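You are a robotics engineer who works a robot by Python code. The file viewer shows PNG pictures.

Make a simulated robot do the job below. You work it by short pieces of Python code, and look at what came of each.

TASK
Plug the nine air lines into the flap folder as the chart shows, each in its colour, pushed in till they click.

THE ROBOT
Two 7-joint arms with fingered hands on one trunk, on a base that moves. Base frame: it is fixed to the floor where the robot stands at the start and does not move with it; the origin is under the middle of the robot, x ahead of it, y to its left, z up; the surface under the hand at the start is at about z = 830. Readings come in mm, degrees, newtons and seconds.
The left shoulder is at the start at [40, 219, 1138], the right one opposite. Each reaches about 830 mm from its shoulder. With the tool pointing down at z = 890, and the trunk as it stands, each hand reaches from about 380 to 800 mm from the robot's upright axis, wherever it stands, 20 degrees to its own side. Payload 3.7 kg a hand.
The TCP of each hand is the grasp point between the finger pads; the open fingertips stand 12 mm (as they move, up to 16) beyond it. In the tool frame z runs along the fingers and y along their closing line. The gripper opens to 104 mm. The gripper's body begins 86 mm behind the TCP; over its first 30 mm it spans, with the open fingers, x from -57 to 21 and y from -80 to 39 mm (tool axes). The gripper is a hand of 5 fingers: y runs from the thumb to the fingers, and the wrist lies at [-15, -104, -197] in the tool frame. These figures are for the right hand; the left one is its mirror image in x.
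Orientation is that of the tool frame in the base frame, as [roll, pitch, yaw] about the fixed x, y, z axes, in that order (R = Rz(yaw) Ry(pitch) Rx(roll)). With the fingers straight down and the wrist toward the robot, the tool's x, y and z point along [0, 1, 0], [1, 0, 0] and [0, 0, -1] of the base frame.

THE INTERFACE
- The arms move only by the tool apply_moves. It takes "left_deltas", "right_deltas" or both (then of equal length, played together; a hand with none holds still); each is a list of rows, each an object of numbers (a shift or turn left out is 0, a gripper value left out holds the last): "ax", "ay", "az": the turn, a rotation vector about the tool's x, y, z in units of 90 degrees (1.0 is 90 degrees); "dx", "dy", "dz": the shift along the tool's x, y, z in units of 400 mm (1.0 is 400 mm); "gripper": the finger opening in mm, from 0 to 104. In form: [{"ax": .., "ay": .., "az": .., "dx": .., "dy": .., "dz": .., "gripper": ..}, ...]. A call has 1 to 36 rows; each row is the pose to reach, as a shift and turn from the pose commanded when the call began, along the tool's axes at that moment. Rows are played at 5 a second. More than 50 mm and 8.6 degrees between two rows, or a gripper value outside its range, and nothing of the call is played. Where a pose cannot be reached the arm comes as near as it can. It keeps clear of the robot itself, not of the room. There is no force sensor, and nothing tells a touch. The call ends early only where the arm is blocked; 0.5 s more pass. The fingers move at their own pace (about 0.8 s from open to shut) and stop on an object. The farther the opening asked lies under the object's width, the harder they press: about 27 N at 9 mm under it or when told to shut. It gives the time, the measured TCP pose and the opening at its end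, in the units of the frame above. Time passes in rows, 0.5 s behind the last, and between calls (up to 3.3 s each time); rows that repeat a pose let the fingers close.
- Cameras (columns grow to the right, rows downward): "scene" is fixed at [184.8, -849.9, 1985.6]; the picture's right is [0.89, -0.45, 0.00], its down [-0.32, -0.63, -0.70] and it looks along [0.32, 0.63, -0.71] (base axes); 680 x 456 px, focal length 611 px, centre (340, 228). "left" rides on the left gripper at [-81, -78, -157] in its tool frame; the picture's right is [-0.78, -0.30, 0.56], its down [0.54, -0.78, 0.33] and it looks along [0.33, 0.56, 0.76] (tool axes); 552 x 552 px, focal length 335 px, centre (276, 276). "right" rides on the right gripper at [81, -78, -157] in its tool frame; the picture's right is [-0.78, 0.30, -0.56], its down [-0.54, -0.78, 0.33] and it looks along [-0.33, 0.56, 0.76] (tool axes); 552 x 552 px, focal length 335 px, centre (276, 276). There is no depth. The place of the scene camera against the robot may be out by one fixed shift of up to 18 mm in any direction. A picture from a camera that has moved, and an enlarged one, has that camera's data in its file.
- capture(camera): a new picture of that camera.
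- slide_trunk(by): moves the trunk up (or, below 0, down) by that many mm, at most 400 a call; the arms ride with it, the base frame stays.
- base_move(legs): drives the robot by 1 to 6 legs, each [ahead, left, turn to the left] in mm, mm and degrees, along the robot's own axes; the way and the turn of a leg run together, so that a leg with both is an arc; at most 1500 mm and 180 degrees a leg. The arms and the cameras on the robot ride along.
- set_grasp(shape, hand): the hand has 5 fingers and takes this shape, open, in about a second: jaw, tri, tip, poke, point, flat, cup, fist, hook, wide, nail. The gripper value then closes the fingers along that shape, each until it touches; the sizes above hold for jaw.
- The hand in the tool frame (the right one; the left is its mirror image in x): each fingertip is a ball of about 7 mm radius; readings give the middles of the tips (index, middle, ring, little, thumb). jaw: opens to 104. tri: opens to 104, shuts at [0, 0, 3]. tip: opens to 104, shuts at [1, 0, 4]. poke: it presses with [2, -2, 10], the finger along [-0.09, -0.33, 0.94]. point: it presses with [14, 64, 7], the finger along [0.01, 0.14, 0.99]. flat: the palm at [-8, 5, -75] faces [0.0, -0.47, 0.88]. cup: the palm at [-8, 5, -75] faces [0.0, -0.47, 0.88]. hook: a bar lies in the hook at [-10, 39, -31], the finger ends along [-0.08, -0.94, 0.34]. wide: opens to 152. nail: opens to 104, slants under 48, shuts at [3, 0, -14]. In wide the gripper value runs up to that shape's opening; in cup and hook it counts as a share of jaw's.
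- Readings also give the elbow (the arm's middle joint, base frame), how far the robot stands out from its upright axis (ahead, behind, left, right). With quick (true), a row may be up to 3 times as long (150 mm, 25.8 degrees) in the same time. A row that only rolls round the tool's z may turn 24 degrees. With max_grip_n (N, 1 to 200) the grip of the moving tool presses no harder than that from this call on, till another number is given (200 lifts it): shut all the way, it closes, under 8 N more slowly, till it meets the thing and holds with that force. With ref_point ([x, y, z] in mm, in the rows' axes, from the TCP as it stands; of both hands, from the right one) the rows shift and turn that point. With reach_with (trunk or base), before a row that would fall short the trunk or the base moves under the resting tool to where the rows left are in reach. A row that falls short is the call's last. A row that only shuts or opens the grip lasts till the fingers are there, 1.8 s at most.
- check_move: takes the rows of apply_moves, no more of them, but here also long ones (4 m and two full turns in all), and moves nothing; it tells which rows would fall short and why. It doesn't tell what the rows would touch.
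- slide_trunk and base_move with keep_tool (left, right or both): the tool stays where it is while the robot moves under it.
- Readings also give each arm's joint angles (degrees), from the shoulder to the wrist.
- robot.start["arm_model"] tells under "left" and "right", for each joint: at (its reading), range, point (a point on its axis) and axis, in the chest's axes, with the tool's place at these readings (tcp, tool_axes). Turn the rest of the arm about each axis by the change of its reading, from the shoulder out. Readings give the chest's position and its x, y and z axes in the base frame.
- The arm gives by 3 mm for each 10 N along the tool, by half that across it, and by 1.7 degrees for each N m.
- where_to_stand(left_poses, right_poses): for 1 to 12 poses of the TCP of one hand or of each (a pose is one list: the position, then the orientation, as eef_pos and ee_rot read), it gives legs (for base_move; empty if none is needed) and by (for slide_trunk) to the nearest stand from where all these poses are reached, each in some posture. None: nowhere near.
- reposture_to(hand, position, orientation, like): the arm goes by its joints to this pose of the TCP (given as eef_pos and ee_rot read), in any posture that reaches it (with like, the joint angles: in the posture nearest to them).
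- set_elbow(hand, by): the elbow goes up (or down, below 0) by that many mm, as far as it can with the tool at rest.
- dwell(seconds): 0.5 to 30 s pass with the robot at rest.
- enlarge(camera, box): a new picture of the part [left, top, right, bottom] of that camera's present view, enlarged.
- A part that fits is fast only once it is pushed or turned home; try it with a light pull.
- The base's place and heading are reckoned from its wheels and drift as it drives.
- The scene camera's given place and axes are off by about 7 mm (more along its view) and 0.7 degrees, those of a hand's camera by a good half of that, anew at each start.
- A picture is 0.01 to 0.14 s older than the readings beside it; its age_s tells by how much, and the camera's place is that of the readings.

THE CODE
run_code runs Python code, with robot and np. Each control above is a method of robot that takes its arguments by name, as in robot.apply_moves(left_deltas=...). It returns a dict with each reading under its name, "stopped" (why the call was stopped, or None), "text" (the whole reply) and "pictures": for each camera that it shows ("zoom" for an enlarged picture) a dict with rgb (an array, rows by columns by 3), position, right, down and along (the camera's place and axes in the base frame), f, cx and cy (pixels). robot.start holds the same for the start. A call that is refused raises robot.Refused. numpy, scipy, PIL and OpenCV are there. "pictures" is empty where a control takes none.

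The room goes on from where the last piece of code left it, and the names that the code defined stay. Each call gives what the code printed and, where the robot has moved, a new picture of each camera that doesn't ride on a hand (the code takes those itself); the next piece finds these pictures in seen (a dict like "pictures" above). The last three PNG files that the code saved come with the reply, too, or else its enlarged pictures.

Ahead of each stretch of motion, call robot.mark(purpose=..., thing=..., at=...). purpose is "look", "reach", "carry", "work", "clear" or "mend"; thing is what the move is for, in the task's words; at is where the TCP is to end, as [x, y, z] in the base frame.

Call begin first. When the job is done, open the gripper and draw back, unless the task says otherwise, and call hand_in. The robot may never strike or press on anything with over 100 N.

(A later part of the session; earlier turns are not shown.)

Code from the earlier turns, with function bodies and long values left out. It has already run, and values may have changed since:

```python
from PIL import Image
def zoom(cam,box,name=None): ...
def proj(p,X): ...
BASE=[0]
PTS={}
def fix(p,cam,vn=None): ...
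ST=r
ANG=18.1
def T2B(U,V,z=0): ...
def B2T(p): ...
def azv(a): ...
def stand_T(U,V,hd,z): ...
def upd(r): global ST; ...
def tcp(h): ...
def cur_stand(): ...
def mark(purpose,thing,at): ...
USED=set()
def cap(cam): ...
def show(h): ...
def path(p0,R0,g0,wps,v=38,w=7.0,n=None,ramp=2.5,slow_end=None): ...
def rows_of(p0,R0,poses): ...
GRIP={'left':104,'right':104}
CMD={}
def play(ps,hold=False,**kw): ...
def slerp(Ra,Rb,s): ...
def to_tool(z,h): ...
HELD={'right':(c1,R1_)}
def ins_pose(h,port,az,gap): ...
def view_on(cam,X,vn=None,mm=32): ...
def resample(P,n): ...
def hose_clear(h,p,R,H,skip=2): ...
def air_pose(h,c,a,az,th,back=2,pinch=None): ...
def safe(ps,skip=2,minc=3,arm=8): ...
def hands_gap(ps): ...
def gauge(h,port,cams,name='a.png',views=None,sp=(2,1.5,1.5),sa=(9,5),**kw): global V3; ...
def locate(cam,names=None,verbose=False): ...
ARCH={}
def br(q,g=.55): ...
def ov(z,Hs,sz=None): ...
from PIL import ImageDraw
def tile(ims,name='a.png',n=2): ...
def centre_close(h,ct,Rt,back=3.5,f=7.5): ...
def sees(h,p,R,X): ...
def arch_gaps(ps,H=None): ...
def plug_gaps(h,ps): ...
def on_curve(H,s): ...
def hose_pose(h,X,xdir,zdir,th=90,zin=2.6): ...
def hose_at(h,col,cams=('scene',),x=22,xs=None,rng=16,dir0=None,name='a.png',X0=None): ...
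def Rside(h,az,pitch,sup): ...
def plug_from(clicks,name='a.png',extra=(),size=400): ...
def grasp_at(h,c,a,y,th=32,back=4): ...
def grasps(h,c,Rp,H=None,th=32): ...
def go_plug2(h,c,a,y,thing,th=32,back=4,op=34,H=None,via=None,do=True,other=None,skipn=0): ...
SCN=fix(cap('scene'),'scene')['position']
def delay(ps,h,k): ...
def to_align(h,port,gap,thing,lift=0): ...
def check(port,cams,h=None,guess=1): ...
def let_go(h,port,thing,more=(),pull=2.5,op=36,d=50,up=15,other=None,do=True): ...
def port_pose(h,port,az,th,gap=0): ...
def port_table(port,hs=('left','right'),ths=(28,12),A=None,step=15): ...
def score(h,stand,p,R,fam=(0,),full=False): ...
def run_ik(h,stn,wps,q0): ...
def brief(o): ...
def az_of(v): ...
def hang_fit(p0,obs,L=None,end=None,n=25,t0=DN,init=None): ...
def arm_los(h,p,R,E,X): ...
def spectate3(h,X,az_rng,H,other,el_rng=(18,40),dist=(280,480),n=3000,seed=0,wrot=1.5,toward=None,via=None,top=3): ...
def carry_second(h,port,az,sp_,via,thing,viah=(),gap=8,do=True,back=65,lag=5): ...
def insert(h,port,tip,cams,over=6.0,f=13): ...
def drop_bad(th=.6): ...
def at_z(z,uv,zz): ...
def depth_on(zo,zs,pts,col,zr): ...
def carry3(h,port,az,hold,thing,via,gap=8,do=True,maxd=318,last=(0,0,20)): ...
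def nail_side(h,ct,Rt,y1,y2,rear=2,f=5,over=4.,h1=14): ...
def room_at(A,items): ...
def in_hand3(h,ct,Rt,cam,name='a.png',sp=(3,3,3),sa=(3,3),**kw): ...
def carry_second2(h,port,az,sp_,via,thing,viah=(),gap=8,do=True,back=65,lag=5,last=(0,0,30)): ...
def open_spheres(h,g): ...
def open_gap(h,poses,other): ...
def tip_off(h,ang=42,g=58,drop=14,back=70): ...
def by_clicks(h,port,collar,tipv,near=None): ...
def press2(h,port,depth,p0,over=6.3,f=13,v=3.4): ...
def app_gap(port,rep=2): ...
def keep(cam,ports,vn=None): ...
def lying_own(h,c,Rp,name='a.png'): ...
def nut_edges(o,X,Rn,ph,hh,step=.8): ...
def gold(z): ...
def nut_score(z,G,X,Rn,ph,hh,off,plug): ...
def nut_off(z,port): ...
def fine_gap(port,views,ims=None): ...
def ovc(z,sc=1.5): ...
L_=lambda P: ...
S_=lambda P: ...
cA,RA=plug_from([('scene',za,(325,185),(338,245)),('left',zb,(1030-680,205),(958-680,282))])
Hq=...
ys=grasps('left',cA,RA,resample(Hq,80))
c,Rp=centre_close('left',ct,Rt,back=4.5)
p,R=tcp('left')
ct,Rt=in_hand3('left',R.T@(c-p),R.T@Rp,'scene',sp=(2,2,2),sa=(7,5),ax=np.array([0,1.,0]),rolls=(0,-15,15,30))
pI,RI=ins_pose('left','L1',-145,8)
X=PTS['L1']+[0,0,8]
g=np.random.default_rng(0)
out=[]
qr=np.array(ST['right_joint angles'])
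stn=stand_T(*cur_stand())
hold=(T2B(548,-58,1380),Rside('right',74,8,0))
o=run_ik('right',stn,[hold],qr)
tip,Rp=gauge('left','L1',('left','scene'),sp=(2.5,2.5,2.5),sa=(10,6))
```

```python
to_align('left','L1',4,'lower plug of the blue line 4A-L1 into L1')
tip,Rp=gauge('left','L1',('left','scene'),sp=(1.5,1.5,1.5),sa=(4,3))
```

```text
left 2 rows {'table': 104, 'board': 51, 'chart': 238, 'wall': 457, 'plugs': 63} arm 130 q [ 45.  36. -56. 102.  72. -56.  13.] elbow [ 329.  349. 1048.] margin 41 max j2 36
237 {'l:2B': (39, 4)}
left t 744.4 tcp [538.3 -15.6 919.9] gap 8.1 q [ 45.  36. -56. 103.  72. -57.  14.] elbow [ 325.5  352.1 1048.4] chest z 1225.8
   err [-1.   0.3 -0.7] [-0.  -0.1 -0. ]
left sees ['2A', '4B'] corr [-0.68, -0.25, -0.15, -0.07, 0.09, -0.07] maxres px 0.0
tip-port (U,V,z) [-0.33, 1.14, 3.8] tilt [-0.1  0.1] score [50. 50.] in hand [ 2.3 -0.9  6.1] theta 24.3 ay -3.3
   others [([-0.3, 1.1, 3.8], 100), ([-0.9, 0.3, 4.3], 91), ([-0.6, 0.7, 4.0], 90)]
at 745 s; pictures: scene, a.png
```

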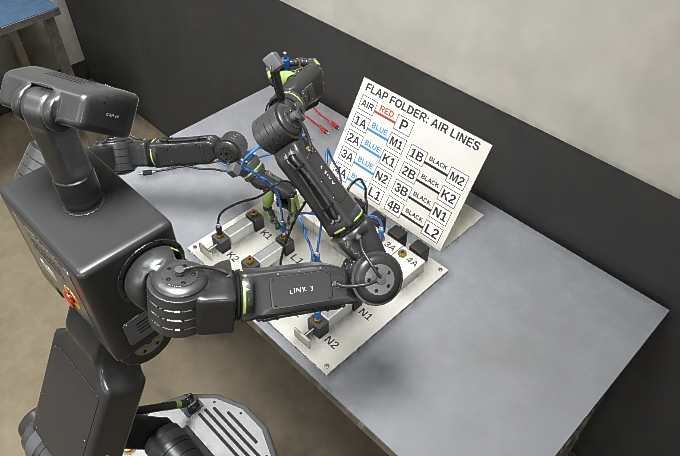

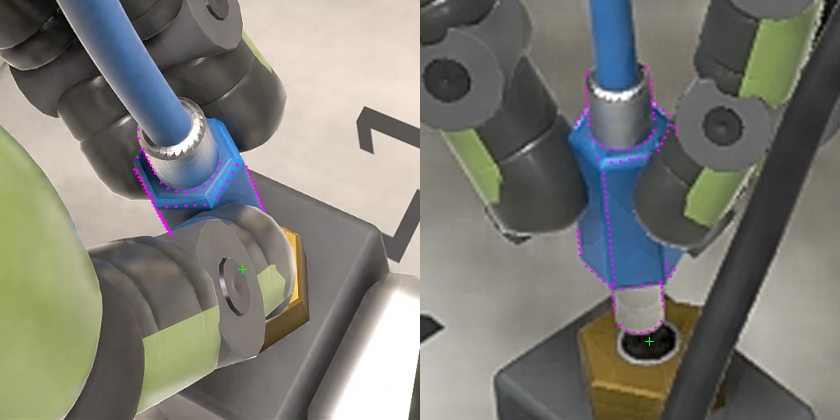

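```python
mark('work','lower plug of the blue line 4A-L1 into L1',CMD['left'][0]-[0,0,18])
insert('left','L1',tip,('left','scene'))
```

```text
tcp [539.6 -17.5 910.6] lag [ 0.1 -0.4  0.8] tips [-8.9, 7.3, 4.8] [8.8, 10.3, 4.2] [0.5, -12.7, 2.9]
left sees ['2A', '4B'] corr [-0.06, 0.95, 0.39, 0.06, -0.05, 0.07] maxres px 0.01
tip-port (U,V,z) [-0.34, -0.11, -4.65] tilt [0.4 1.2] score [54. 47.] in hand [ 1.  -2.   5.7] theta 25.3 ay -3.6
   others [([-0.3, -0.2, -4.7], 101), ([-0.7, -1.2, -4.4], 82), ([-0.7, -1.2, -4.4], 82)]
tcp [539.  -16.5 900.4] lag [0.9 1.6 5.9] tips [-8.3, 8.4, 3.0] [8.0, 10.2, 4.1] [-0.1, -11.9, 2.4]
left sees ['2A', '4B'] corr [-0.03, 0.94, -0.28, 0.05, 0.04, 0.15] maxres px 0.0
L1 gap 0.06 tilt [-0.4  2.1] score [51. 36.] [np.float64(-0.2), np.float64(0.1)]
at 748 s; pictures: scene, b.png, a.png
```

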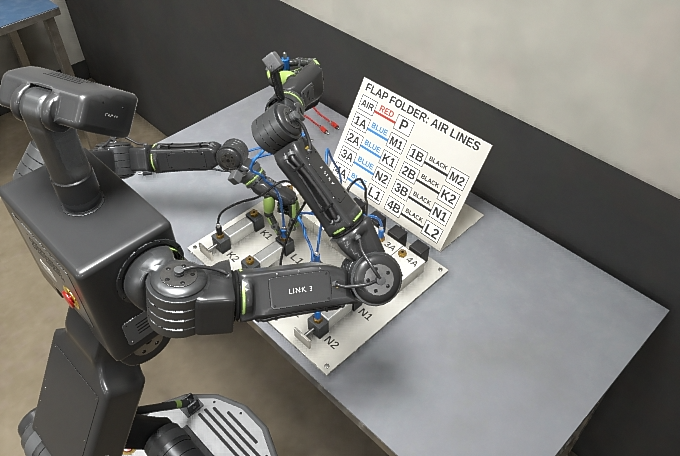

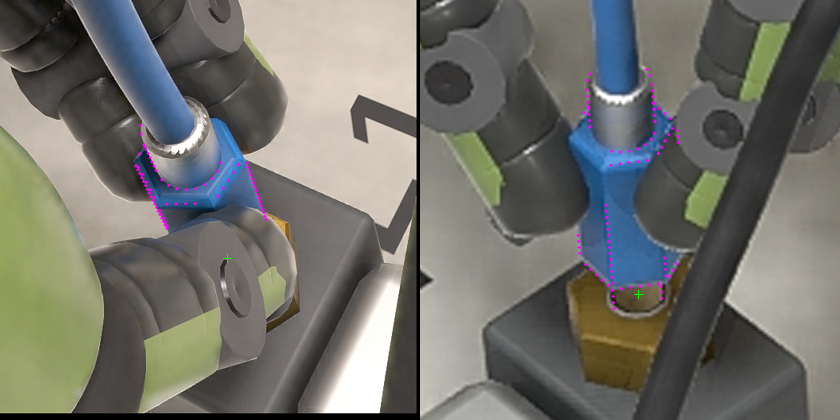

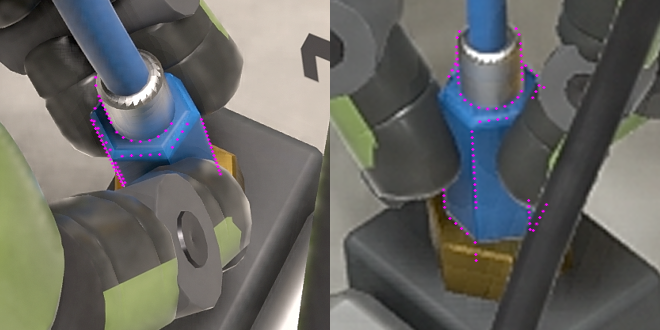

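```python
USED.add('L1');l=cap('left');r_=cap('right');zs=zoom('scene',[200,45,380,255]);tile([br(zs,.7).resize((1020,684)),br(r_,.7),br(l,.7)],'a.png',2)
```

```text
at 748 s; pictures: a.png
```

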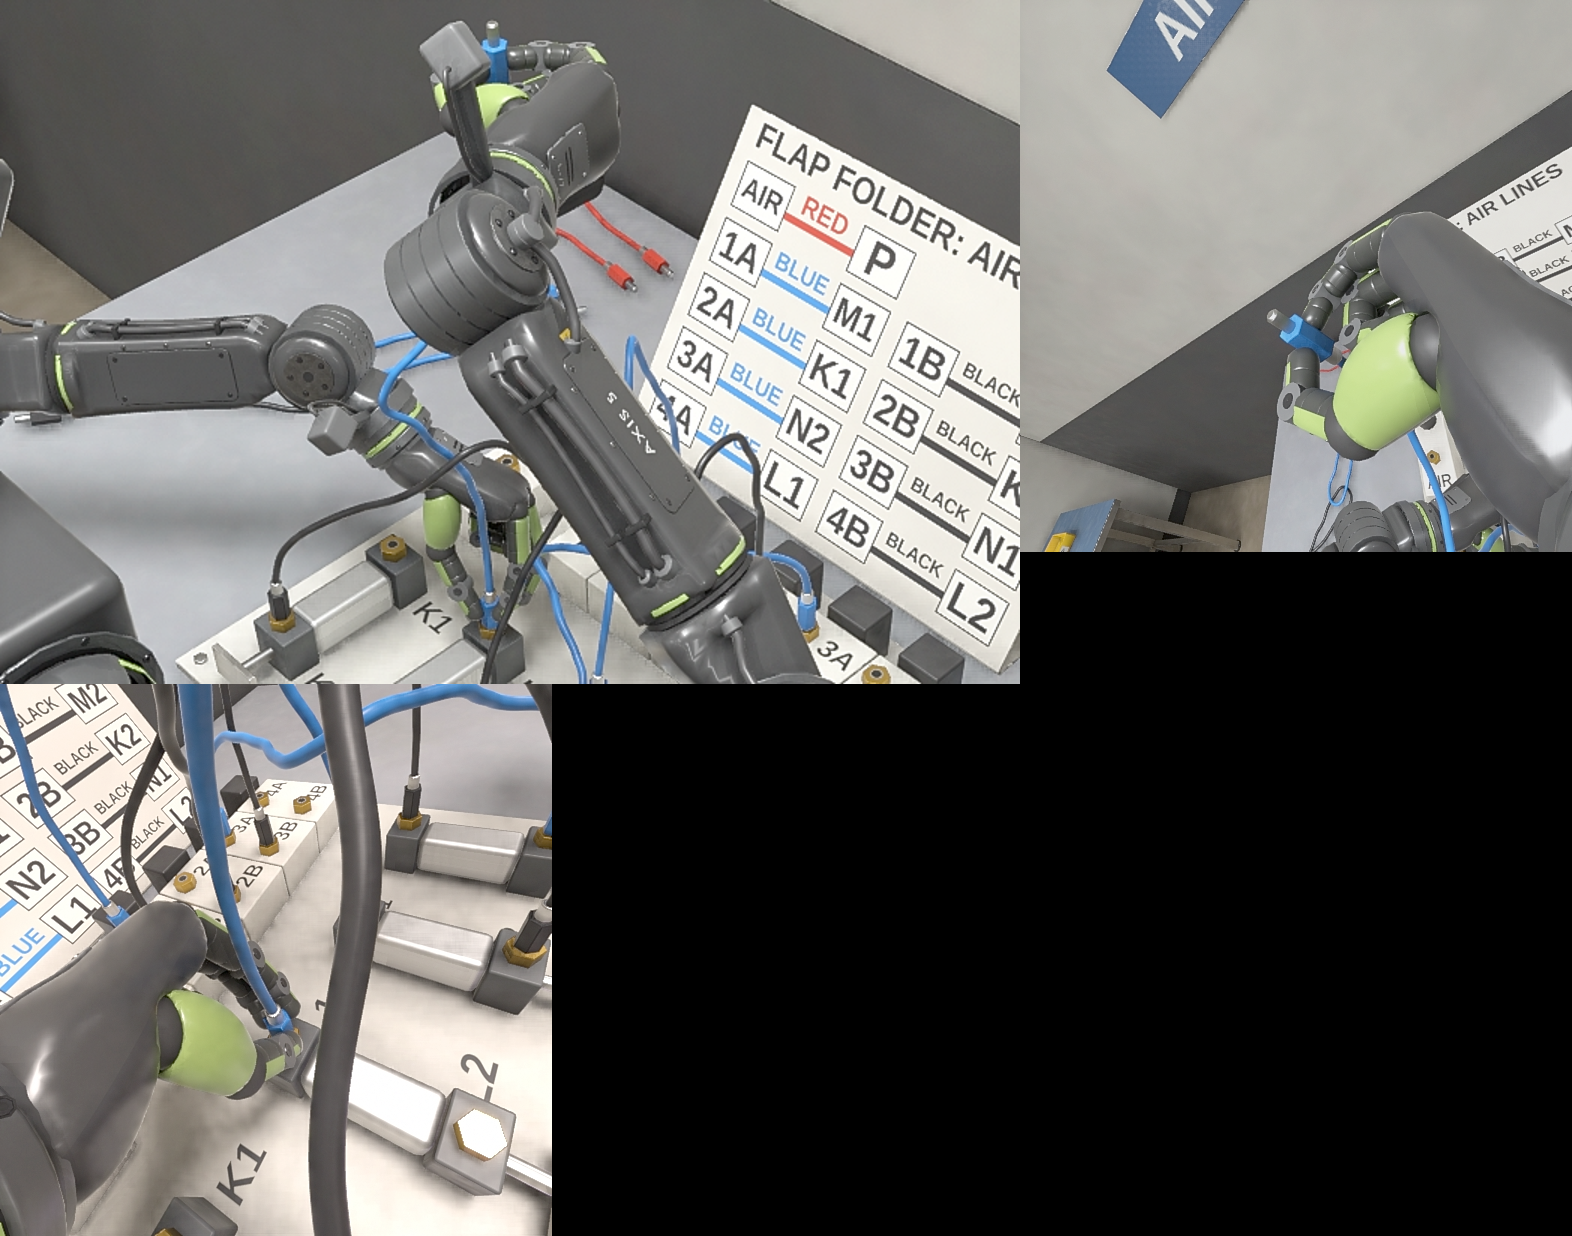

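```python
fs_=fix(dict(zs,base=BASE[0]),'scene');lf=fix(l,'left',locate('left'));rf=fix(r_,'right');pr_,Rr_=tcp('right');p0=pr_+Rr_@np.array([-19,-4,-12.]);A0=PTS['L1']+[0,0,36]
Hq=hang_fit(p0,[(fs_,np.array([(488,585),(485,530),(475,490),(450,455),(420,425),(390,408),(386,395),(398,370),(422,343)])/1.5),(rf,[(390,432),(405,470),(420,510),(432,550)]),(lf,[(272,324),(235,250),(210,150),(197,10)])],end=A0,init=np.array([p0,p0+T2B(-15,15,-130),p0+T2B(-50,70,-230),p0+T2B(-20,45,-340),A0]))
Xh,th_=on_curve(Hq,135);print(B2T(Xh),B2T(th_*100));H=resample(Hq,100);ql=np.array(ST['left_joint angles'])
for az in (-95,-110,-125,-140):
  for th in (80,90):
    p,R=hose_pose('left',Xh,-th_,azv(az+ANG),th);print(az,th,int(score('left',stn,p,R)),hands_gap({'left':[(p,R)]}),hose_clear('left',p,R,H,2),min(hose_clear('left',p,R,A_,0)[0] for A_ in ARCH.values()),brief(run_ik('left',stn,[(T2B(590,100,1120),slerp(tcp('left')[1],R,.5)),(p,R)],ql)),end=' | ')
  print()
tile([ov(fs_,[Hq]),ov(rf,[H])],'a.png',2)
```

```text
left sees ['2A', '4B'] corr [-0.03, 0.94, -0.28, 0.05, 0.04, 0.15] maxres px 0.0
cost 21 [[540, -69, 1360], [536, -69, 1320], [526, -65, 1281], [512, -53, 1245], [498, -41, 1208], [489, -22, 1174], [486, 0, 1140], [495, 13, 1104], [514, -6, 1074], [527, -20, 1040], [536, -19, 1001], [538, -18, 960], [537, -17, 920]]
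[ 507.   -49.3 1232.5] [-33.5  30.2 -89.3]
-95 80 24 93 (18, 8) 120 [46,41,E1127] [46,24,E1163] | -95 90 20 105 (16, 8) 108 [47,42,E1118] [48,20,E1140] | 
-110 80 35 96 (18, 8) 112 [43,35,E1131] [43,35,E1153] | -110 90 30 105 (16, 8) 100 [44,37,E1122] [44,30,E1133] | 
-125 80 45 103 (18, 8) 103 [40,29,E1136] [39,29,E1144] | -125 90 42 105 (16, 8) 92 [40,30,E1128] [40,31,E1121] | 
-140 80 33 102 (18, 8) 95 [38,22,E1143] [35,23,E1138] | -140 90 37 105 (16, 8) 85 [38,23,E1136] [35,24,E1114] |
at 748 s; pictures: a.png
```

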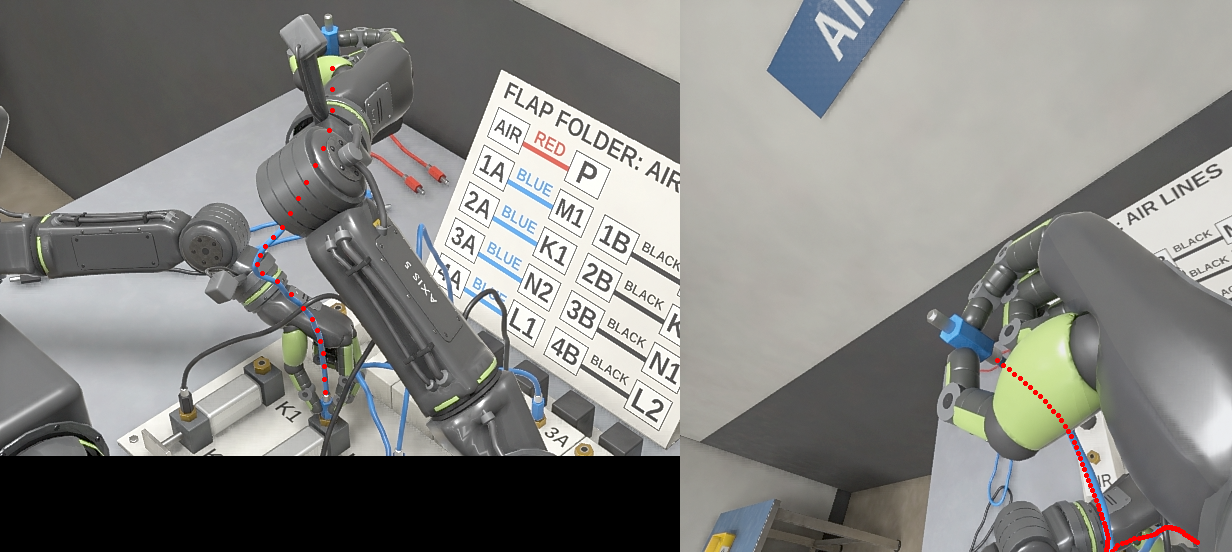

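```python
ph,Rh=hose_pose('left',Xh,-th_,azv(-130+ANG),87);pl,Rl=tcp('left')
more=[(T2B(600,65,1000),slerp(Rl,Rh,.15),40,26),(T2B(600,85,1140),slerp(Rl,Rh,.6),42,30),(ph-Rh[:,2]*55,Rh,42,28),(ph,Rh,40,14)]
ps=let_go('left','L1','lower plug of the blue line 4A-L1',more=more,d=32,up=14,do=False)
cl=[hose_clear('left',a,b,H,2)[0] for a,b,_ in ps['left'][6:]];print(cl)
if min(cl[2:])>8 and min([v[0] for v in arch_gaps(ps).values()]+[99])>8:
    mark('reach','hose of the blue line 4A-L1',ph);play(ps);check('L1',('scene',));Image.open('a.png').save('b.png')
    xt,dt=hose_at('left','blue',('right',))
```

```text
left 29 rows {'table': 81, 'board': 28, 'chart': 211, 'wall': 368, 'plugs': 59} arm 112 q [ 66.  34. -44.  97. 120. -69.  67.] elbow [ 384.  340. 1127.] margin 25 max j2 38
105 {'l:2B': (25, 19)}
[13, 19, 26, 39, 62, 79, 95, 105, 115, 115, 122, 130, 137, 134, 122, 102, 79, 62, 49, 38, 26, 19, 17]
left t 754.9 tcp [ 508.5  -48.5 1232.6] gap 41.2 q [ 66.  33. -43.  97. 120. -70.  68.] elbow [ 381.2  338.7 1124.7] chest z 1223.9
   err [-0.2 -1.1 -0.1] [ 0.1  0.3 -0.5]
L1 gap 0.67 tilt [0.5 1.5] score [80.] [np.float64(-0.2), np.float64(0.1)]
hose at y,z [ 11.5 -11. ] slopes [0.  0.1] score [51. 54.]
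at 755 s; pictures: scene, b.png, a.png
```

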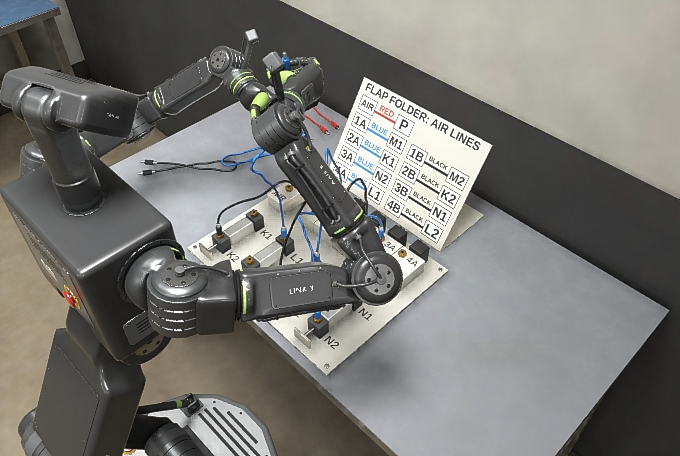

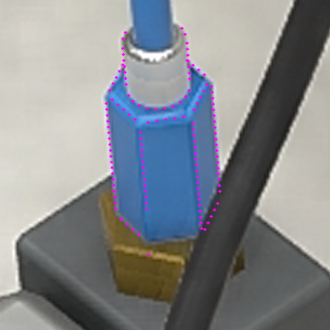

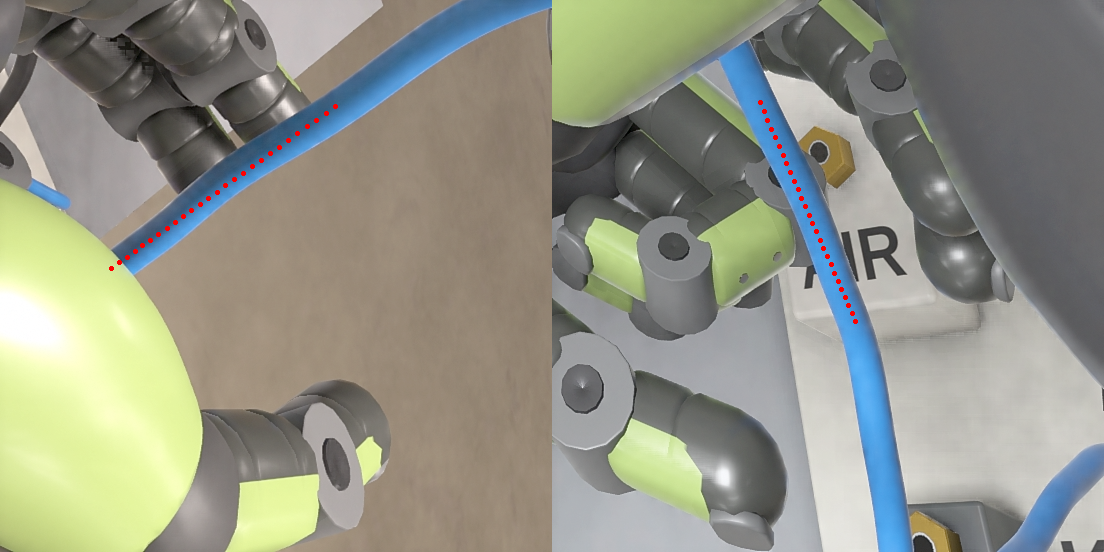

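```python
pl,Rl=tcp('left');z=to_tool(view_on('right',pl),'left');print([proj(z,np.array(t)).round() for t in ST['left_fingertips']],z['position'].round())
im=br(z,.7);d=ImageDraw.Draw(im)
for t in ST['left_fingertips']:
    u,v=proj(z,np.array(t));r=7*z['f']/((np.array(t)-z['position'])@z['along']);d.ellipse([u-r,v-r,u+r,v+r],outline='red')
tile([im],'a.png',1)
```

```text
[array([432.,  94.]), array([452., 187.]), array([-49., 155.]), array([-72., 178.]), array([125., 477.])] [-243.  -93.  123.]
at 755 s; pictures: a.png
```

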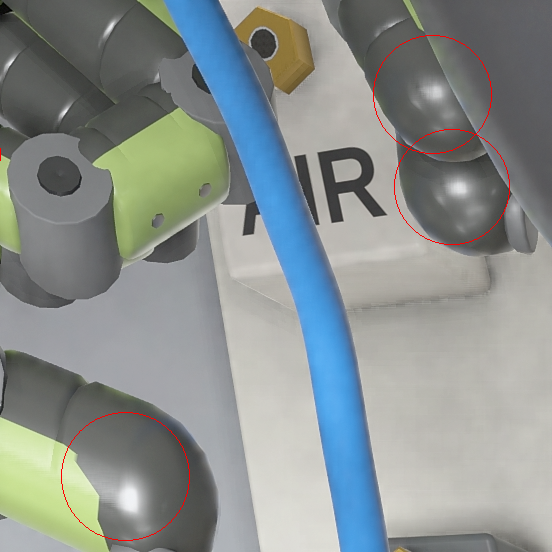

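```python
q=pl+Rl@np.array([0,10.9,-11.8-2.2]);upd(robot.apply_moves(left_deltas=rows_of(pl,Rl,[((pl+q)/2,Rl,34),(q,Rl,26),(q,Rl,0)]),max_grip_n=6));GRIP['left']=0;CMD.pop('left',None);show('left');print(ST['left_fingertips'])
zl=zoom('left',[210,260,370,420]);tile([br(zl,.6),br(view_on('right',q),.7)],'a.png',2)
```

```text
left t 757.4 tcp [ 526.2  -43.3 1228.3] gap 0.2 q [ 66.  32. -43.  92. 120. -72.  65.] elbow [ 386.4  334.  1126.9] chest z 1223.9
[[-8.5, 4.3, 5.1], [7.8, 4.1, 5.7], [24.9, -6.9, -56.2], [37.0, -7.9, -62.1], [-0.2, -13.2, 3.5]]
at 758 s; pictures: scene, a.png
```

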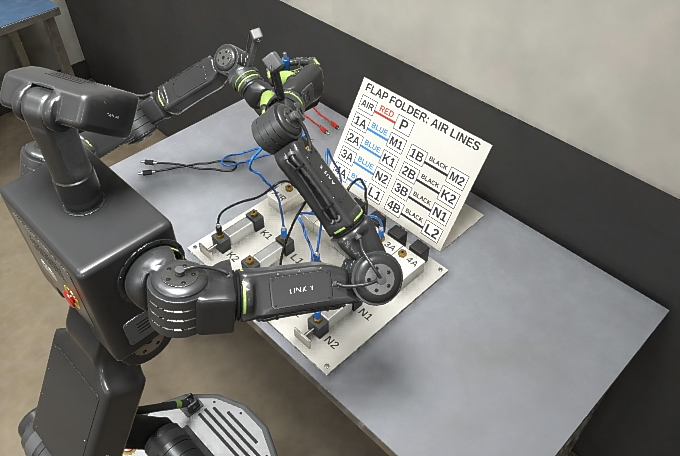

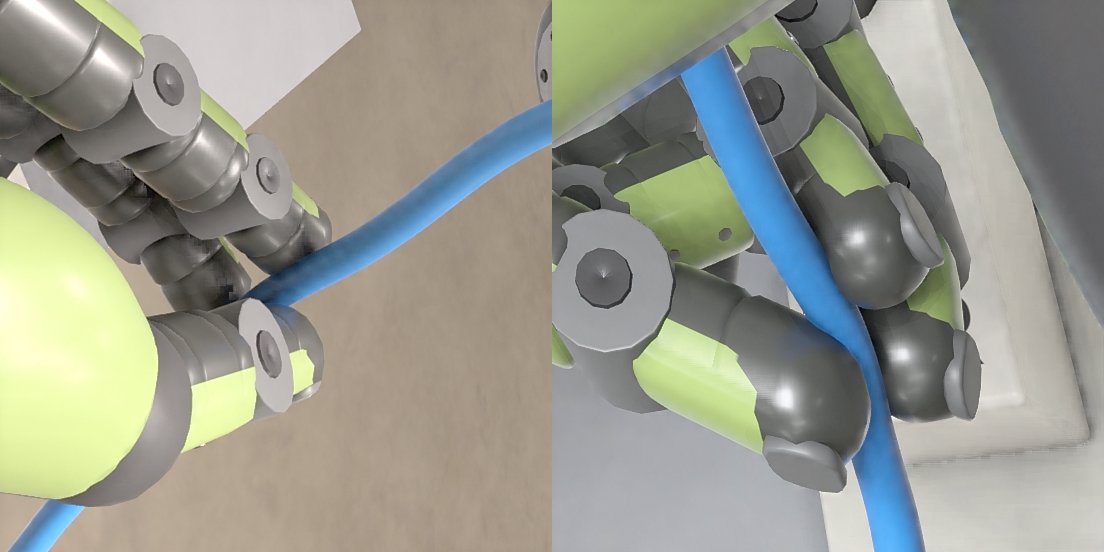

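```python
pr_,Rr_=tcp('right');pl,Rl=tcp('left');aB=T2B(.56,-.42,-.71);aB/=np.linalg.norm(aB);pgB,RgB=air_pose('right',T2B(672,-150,1165),aB,85,32)
PL_h=T2B(572,-72,1228);RL_h=Rside('left',-125,4,62);q1=pr_-Rr_[:,2]*62;pwait=T2B(640,-285,1235)
print(brief(run_ik('right',stn,[(q1,Rr_),(T2B(560,-240,1330),slerp(Rr_,RgB,.4)),(pwait,RgB),(pgB,RgB),port_pose('right','4A',90,12)],ST['right_joint angles'])),brief(run_ik('left',stn,[(PL_h,RL_h)],ST['left_joint angles'])))
pR=[(pr_,Rr_,25),(pr_,Rr_,48)]+path(pr_,Rr_,48,[(q1,Rr_,60,24),(T2B(560,-240,1335),slerp(Rr_,RgB,.4),90,28),(pwait,RgB,100,26)])
pL=path(pl,Rl,0,[(PL_h,RL_h,0,10)],w=5);ps=delay({'right':pR,'left':pL},'left',len(pR)-len(pL));ok=safe(ps);print(hands_gap(ps),arch_gaps(ps),len(pR),len(pL))
if ok and hands_gap(ps)>40 and len(pR)-len(pL)>=7:
    mark('clear','upper plug of the blue line 4A-L1',pwait);play(ps);upd(robot.set_grasp(shape='tri',hand='right'));GRIP['right']=104;print(ST['left_fingertips'])
    tile([br(cap('left'),.8),br(cap('right'),.8)],'a.png',2)
```

```text
[42,14,E1179] [64,15,E1183] [64,18,E1168] [58,18,E1118] [44,24,E1090] [31,30,E1199]
right 19 rows {'table': 397, 'board': 345, 'chart': 349, 'wall': 411, 'plugs': 303} arm 245 q [ 66.  60. -41. 125.  34. -71.  60.] elbow [ 298. -532. 1168.] margin 14 max j2 61
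left 19 rows {'table': 347, 'board': 293, 'chart': 336, 'wall': 355, 'plugs': 245} arm 243 q [ 83.  24. -56.  74. 119. -85.  94.] elbow [ 427.  288. 1198.] margin 29 max j2 32
108 {} 19 10
right t 763.8 tcp [ 641.7 -284.9 1235.7] gap 96.4 q [ 64.  59. -39. 125.  34. -70.  59.] elbow [ 296.2 -527.6 1169.8] chest z 1227.5
   err [1.7 0.1 0.7] [0.1 0.  0.2]
left t 763.8 tcp [ 572.1  -72.7 1228.6] gap 0.2 q [ 82.  24. -55.  75. 118. -85.  94.] elbow [ 422.2  290.2 1197.5] chest z 1227.5
   err [ 0.1 -0.7  0.6] [ 0.2 -0.2  0.3]
[[-9.8, 3.4, 4.6], [8.0, 2.9, 5.9], [25.6, -5.4, -65.4], [37.5, -6.1, -69.8], [-0.2, -13.2, 3.5]]
at 766 s; pictures: scene, a.png
```

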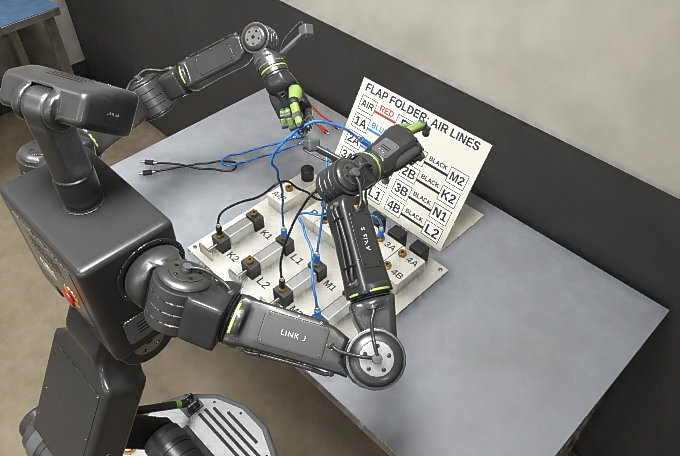

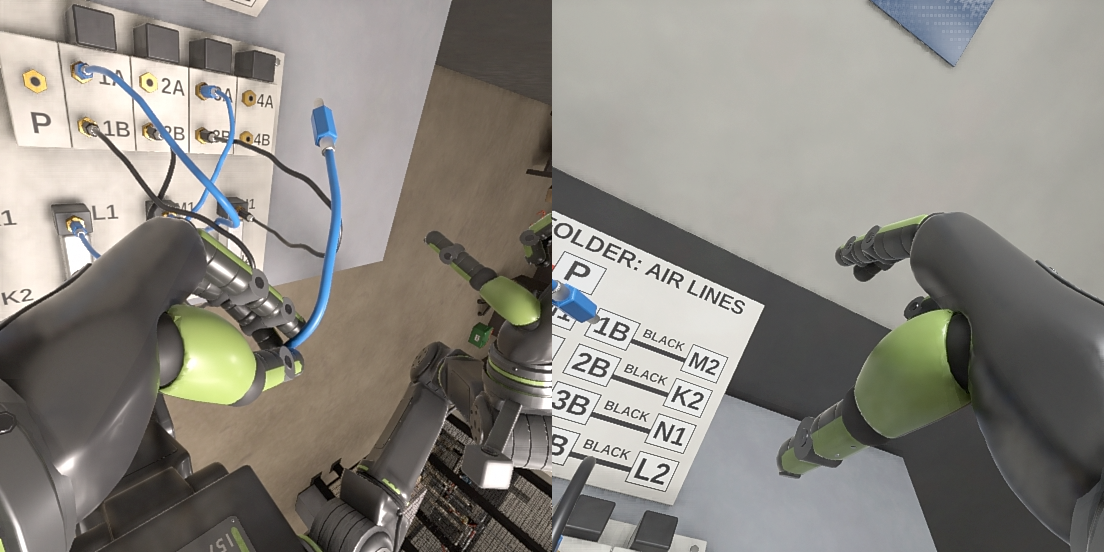

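```python
l=cap('left');r_=cap('right');s=cap('scene');zs=zoom('scene',[250,100,400,250]);keep('left',['3B'])
cB,RB=plug_from([('left',l,(329,146),(325,125)),('right',r_,(556-552,290),(576-552,304))])
tile([br(l,.7),br(zs,.7)],'b.png',2)
```

```text
3B kept left 457
clicks [1.0, 1.0] [1.6, 1.6] len 19.7
plug [ 683.3 -146.4 1167.3] axis [0.63, -0.35, -0.69] score [103.  90.]
at 766 s; pictures: a.png, b.png
```

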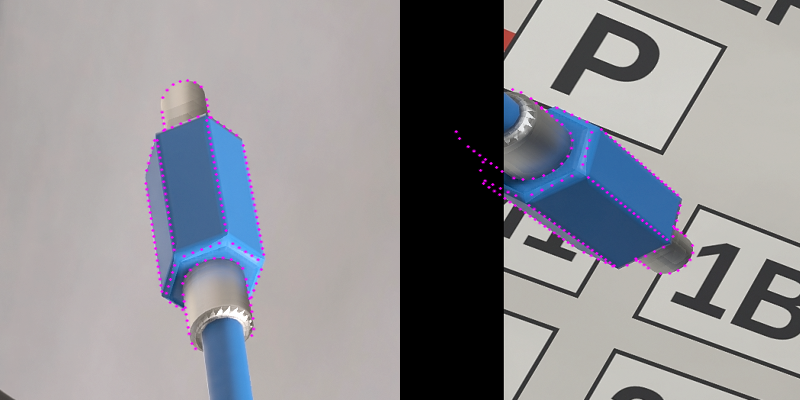

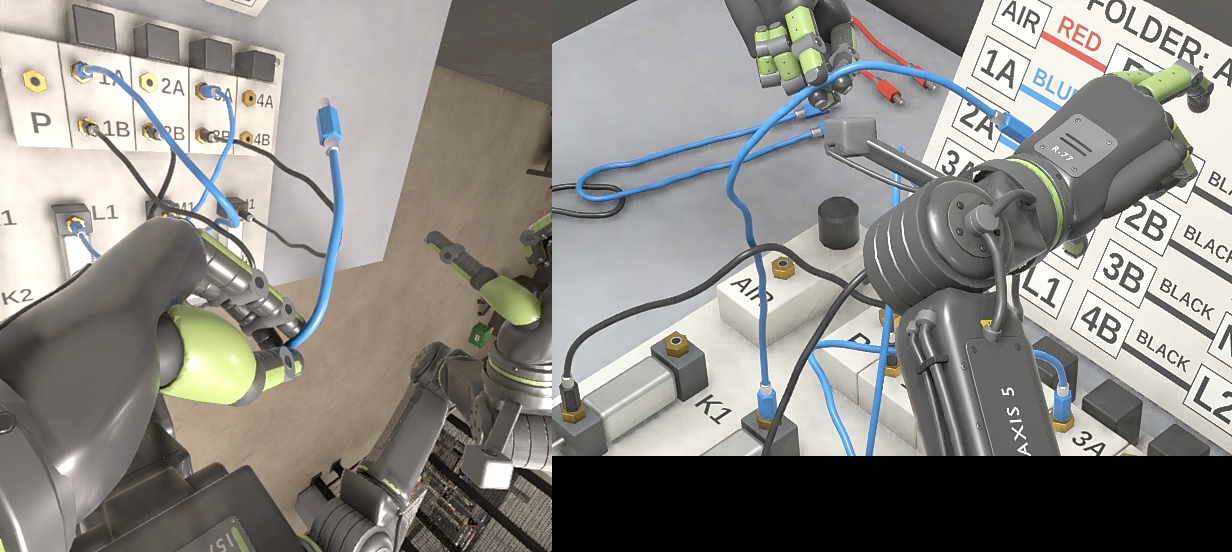

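```python
pl,Rl=tcp('left');pin=pl+Rl@np.array([0,-3,3.]);lf=fix(l,'left');zsf=fix(dict(zs,base=BASE[0]),'scene');col=cB-RB[:,0]*23;Z=lambda P:np.array(P,float)-[552,0]
Hl=hang_fit(PTS['L1']+[0,0,36],[(zsf,Z([(766,380),(763,320),(760,270),(748,225),(733,195),(740,160),(770,120),(815,85)])),(lf,[(83,238),(95,255)])],L=345,end=pin,n=19,init=np.array([PTS['L1']+[0,0,36],T2B(520,-5,1050),T2B(495,0,1150),pin]))
H2=hang_fit(pin,[(lf,[(305,335),(322,305),(332,260),(337,215),(332,160)]),(zsf,Z([(850,68),(890,68),(940,80),(990,108)]))],L=135,end=col,n=9,init=np.array([pin,(pin+col)/2+[0,0,25],col]))
H=np.vstack([resample(Hl,60),resample(H2,25)]);tile([ov(lf,[H]),ov(zsf,[H])],'a.png',2)
ys=grasps('right',cB,RB,resample(Hl,60))
port_table('4A',hs=('right',),ths=(28,12),step=15)
```

```text
cost 4 [[538, -17, 918], [541, -16, 956], [542, -17, 994], [542, -18, 1033], [538, -18, 1071], [528, -20, 1108], [521, -26, 1144], [527, -39, 1179], [545, -55, 1209], [569, -74, 1232]]
cost 9 [[569, -76, 1235], [596, -94, 1238], [624, -108, 1226], [650, -121, 1207], [670, -137, 1185]]
0 az 104 reach 32 hands 55 hose (64, 19) room 233 {}
1 az 44 reach 27 hands 25 hose (17, 19) room 201 {'r:1B': (36, 17), 'r:1A': (26, 6), 'r:3B': (27, 12)}
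5 az 164 reach 47 hands 46 hose (83, 4) room 237 {}
4A right 28 -15:-33 0:-24 15:-19 30:-51 45:-30 60:-7 75:13 90:35 105:56 120:53 135:45 150:35 165:24 180:16 195:13 210:18
4A right 12 -15:-9 0:-25 15:-39 30:-41 45:-25 60:-14 75:-19 90:-13 105:10 120:35 135:36 150:25 165:16 180:13 195:18 210:22
at 766 s; pictures: a.png
```

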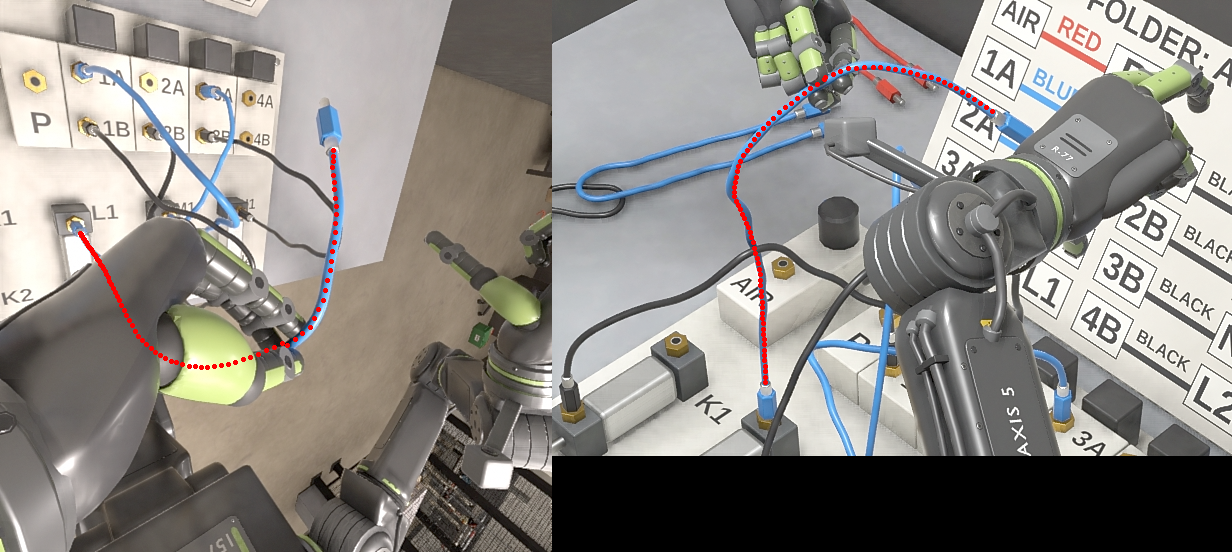

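```python
pr_,Rr_=tcp('right');pg,Rg,t=grasp_at('right',cB,RB[:,0],ys[0],30,4.5);print(B2T(pg-t*45))
p,R,ps=go_plug2('right',cB,RB[:,0],ys[0],'blue line 4A-L1, plug for 4A',th=30,back=4.5,H=H,via=[(T2B(675,-235,1215),slerp(Rr_,Rg,.7),50,22)],do=False)
if hands_gap(ps)>25:
    mark('reach','blue line 4A-L1, plug for 4A',p);play(ps);p,R=tcp('right');ct,Rt=in_hand3('right',R.T@(cB-p),R.T@RB,'left')
```

```text
[ 681.3 -184.3 1195.2]
right 11 rows {'table': 340, 'board': 287, 'chart': 283, 'wall': 371, 'plugs': 239} arm 242 q [ 70.  39. -53. 112.  36. -67.  40.] elbow [ 380. -452. 1152.] margin 19 max j2 58
hands 51 {} [152, 144, 125, 104, 78, 50, 36, 26, 17, 13, 12]
right t 769.3 tcp [ 677.9 -145.9 1172.3] gap 34.4 q [ 71.  40. -54. 113.  36. -66.  40.] elbow [ 370.4 -453.8 1153.8] chest z 1226.2
   err [-0.9 -0.7 -0.8] [ 0.1 -0.2  0.1]
own [1.2 0.6 6.4] [109.] other [-1.5  1.   7.8] [73.] -> [0.7 0.9 7.2] theta 29.3 ay 0.1 | back 3.2 off-axis -2.7 side 0.9
at 769 s; pictures: scene, a.png
```

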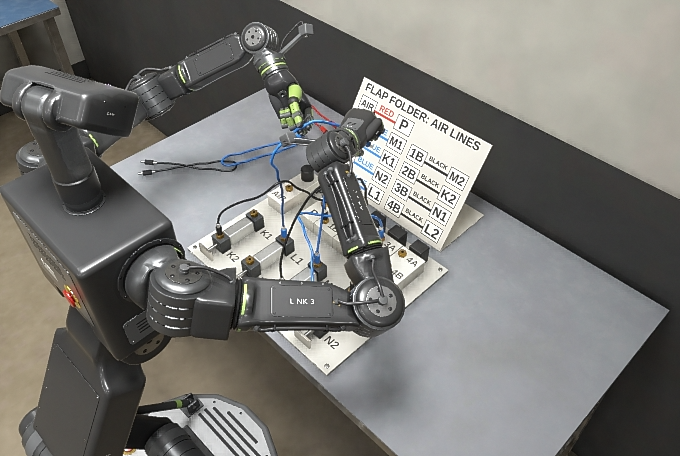

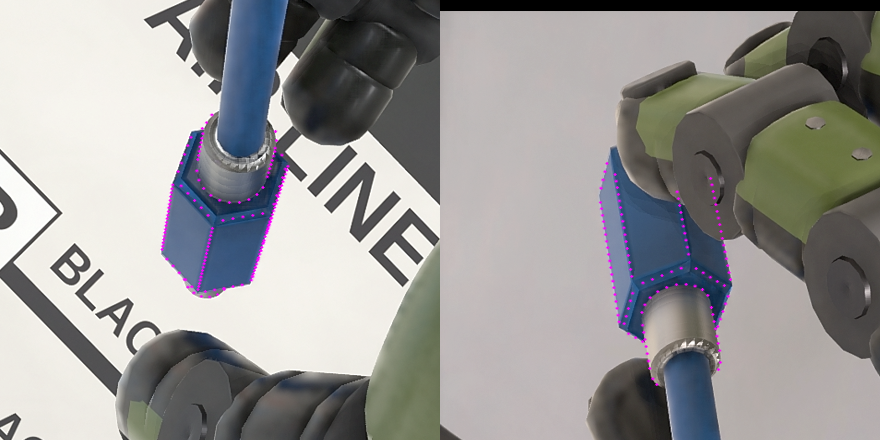

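```python
n_=np.cross(Rt[:,0],[0,1,0]);c,Rp=centre_close('right',ct+n_*.5,Rt,back=4.4)
p,R=tcp('right');ct,Rt=in_hand3('right',R.T@(c-p),R.T@Rp,'left',sp=(2,2,2),sa=(7,5),ax=np.array([0,1.,0]),rolls=(0,-15,15,30));HELD['right']=(ct,Rt)
pH=tip_off('left',ang=36,g=54,drop=8,back=75);print(open_gap('left',pH,tcp('right')));ps={'left':pH};ok=safe(ps);print(arch_gaps(ps),[sees('left',*pH[-1][:2],PTS['4A']+o) for o in ([0,0,0],[0,0,30])])
for az in (105,112,120,130):
    pI,RI=ins_pose('right','4A',az,10);o=run_ik('right',stn,[(T2B(715,-240,1060),RI),(pI,RI)],ST['right_joint angles']);print(az,brief(o),'scene los',arm_los('right',pI,RI,T2B(*o[-1][4]),PTS['4A']+[0,0,5]),arch_gaps({'right':[(pI,RI,0)]}))
```

```text
right t 771.0 tcp [ 678.1 -143.8 1172.7] gap 6.8 q [ 71.  40. -54. 113.  36. -66.  41.] elbow [ 374.4 -453.8 1154.1] chest z 1226.2
[9.0, 9.0, 4.2] [-8.9, 6.1, 4.1] [-0.4, -15.5, 3.1]
own [-0.1 -1.9  8.3] [64.] other [-0.5  0.1  6.4] [30.] -> [-0.2 -1.9  8.3] theta 29.5 ay 4.1 | back 4.4 off-axis -2.4 side -1.9
[50, 48, 45, 43, 42, 45, 51, 61, 76, 94, 101]
left 11 rows {'table': 357, 'board': 304, 'chart': 321, 'wall': 357, 'plugs': 256} arm 270 q [ 97.  31. -66.  85.  97. -87. 106.] elbow [ 411.  324. 1268.] margin 27 max j2 31
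{} [(array([375., 264.]), 612, np.True_), (array([384., 264.]), 587, np.True_)]
105 [43,33,E1140] [41,47,E1087] scene los -19 {}
112 [43,33,E1146] [39,44,E1092] scene los -9 {}
120 [43,33,E1155] [36,41,E1100] scene los -11 {}
130 [43,33,E1170] [31,34,E1117] scene los -28 {}
at 771 s; pictures: scene, a.png
```

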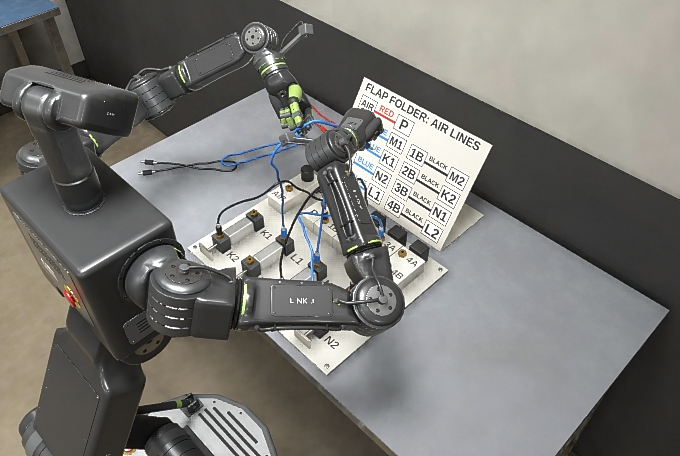

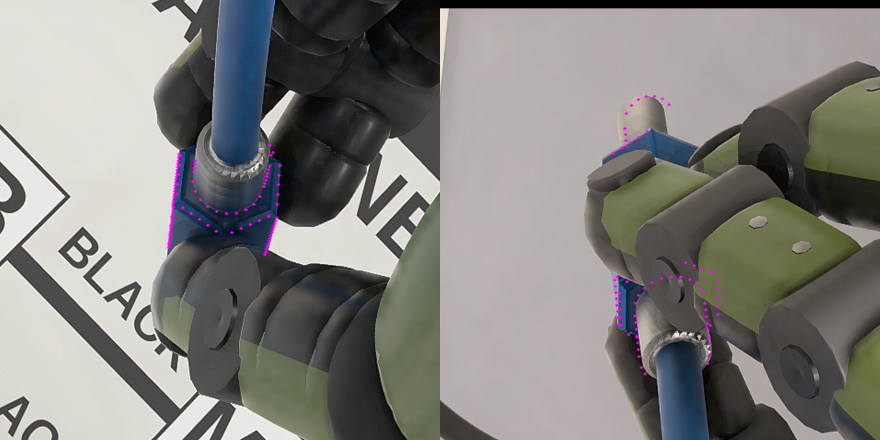

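```python
pI,RI=ins_pose('right','4A',116,10);X=PTS['4A']+[0,0,6]
Pn=np.array([T2B(*a) for a in [(535,-16,918),(540,-25,1020),(560,-60,1100),(600,-115,1125),(650,-180,1080),(695,-245,990),(704,-257,918)]]);Pn=resample(Pn,60);Hs=np.vstack(list(ARCH.values())+[Pn])
sp_=spectate3('left',X,(60,140),Hs,(pI,RI),el_rng=(25,52),dist=(350,600),top=4,n=6000,via=[pH[-1][:2]],toward=pH[-1][:2])
mark('clear','hose of the blue line 4A-L1',pH[-1][0]);play(ps);print(ST['right_fingertips'])
l=cap('left');r_=cap('right');tile([br(l,.7),br(r_,.7)],'a.png',2)
```

```text
spectator [ 603.    6. 1216.] uv [323. 127.] az,el,dist (88, 51, 578) turn 6 [29,27,E1268] [30,21,E1211] los 372
spectator [ 604.  -17. 1197.] uv [343.  56.] az,el,dist (84, 46, 521) turn 25 [29,27,E1268] [29,22,E1179] los 341
spectator [ 603.    1. 1212.] uv [346. 208.] az,el,dist (95, 52, 597) turn 23 [29,27,E1268] [35,28,E1221] los 368
spectator [ 598.   20. 1216.] uv [313. 100.] az,el,dist (88, 49, 579) turn 5 [29,27,E1268] [30,18,E1203] los 383
left t 775.0 tcp [ 613.5  -11.5 1227.6] gap 52.9 q [ 98.  31. -67.  84.  98. -87. 106.] elbow [ 407.7  323.5 1268.4] chest z 1223.7
   err [-0.9 -1.6  0.2] [ 0.   0.1 -0. ]
[[9.0, 9.0, 4.2], [-8.9, 6.1, 4.1], [-25.0, -4.0, -65.7], [-37.1, -6.1, -71.1], [1.0, -14.4, 3.0]]
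at 775 s; pictures: scene, a.png
```

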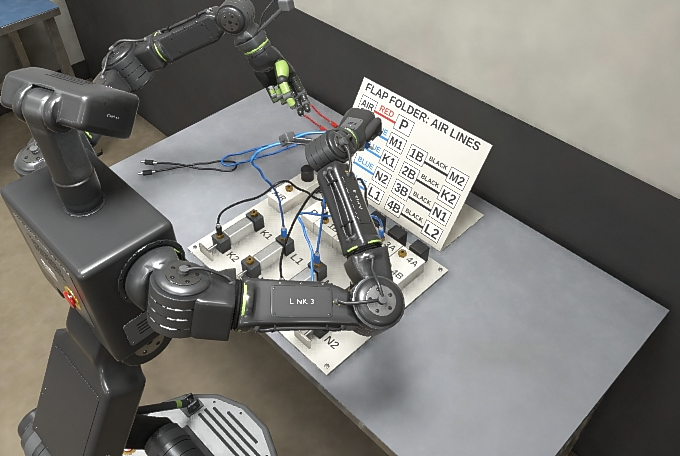

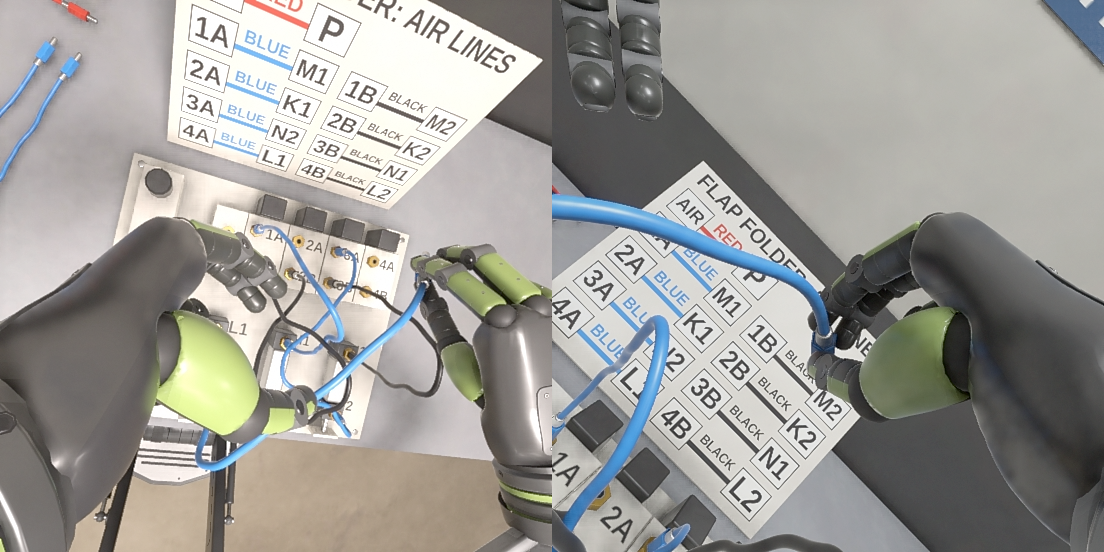

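```python
p0,R0_=tcp('right');pI,RI=ins_pose('right','4A',116,12)
ps={'right':path(p0,R0_,0,[(T2B(705,-215,1135),slerp(R0_,RI,.4),0,22),(T2B(715,-262,1030),slerp(R0_,RI,.9),0,22),(pI+[0,0,25],RI,0,18),(pI,RI,0,11)])};ok=safe(ps);print(hands_gap(ps),arch_gaps(ps),plug_gaps('right',ps))
if ok and min([v[0] for v in arch_gaps(ps).values()]+[99])>8:
    mark('carry','blue line 4A-L1, plug for 4A',pI);play(ps);print(ST['right_fingertips'])
    l=cap('left');r_=cap('right');tile([br(l,.8),br(r_,.8)],'b.png',2)
    tip,Rp=gauge('right','4A',('left','right','scene'),sp=(2.5,2.5,2.5),sa=(14,8))
```

```text
right 19 rows {'table': 111, 'board': 50, 'chart': 104, 'wall': 304, 'plugs': 63} arm 186 q [ 59.  36. -49.  57.  89. -63.  -4.] elbow [ 368. -438. 1096.] margin 32 max j2 44
110 {'r:3B': (37, 6)} {'3A': 72, '2B': 154, '1B': 130, '1A': 86, '3B': 81}
right t 779.3 tcp [ 711.8 -261.7  928.4] gap 3.3 q [ 58.  36. -49.  57.  89. -62.  -4.] elbow [ 364.5 -439.3 1099.7] chest z 1226.6
   err [ 1.4  1.6 -0.3] [-0.   0.1 -0.2]
[[8.8, 9.3, 5.2], [-8.2, 7.6, 4.3], [-25.0, -4.0, -65.7], [-37.1, -6.1, -71.1], [1.0, -14.4, 3.0]]
left sees ['4A'] corr [-0.19, -0.1, -0.0, -0.02, 0.05, -0.03] maxres px 0.0
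right sees ['4B', 'P'] corr [-0.8, -0.48, 0.71, 0.05, 0.11, -0.02] maxres px 0.0
tip-port (U,V,z) [0.33, -7.63, 10.67] tilt [  1.1 -16. ] score [28. 32. 45.] in hand [-2.2 -3.8  9.7] theta 45.3 ay -0.0
   others [([0.3, -7.6, 10.7], 106), ([0.3, -7.7, 10.8], 105), ([0.4, -7.5, 10.9], 97)]
at 780 s; pictures: scene, b.png, a.png
```

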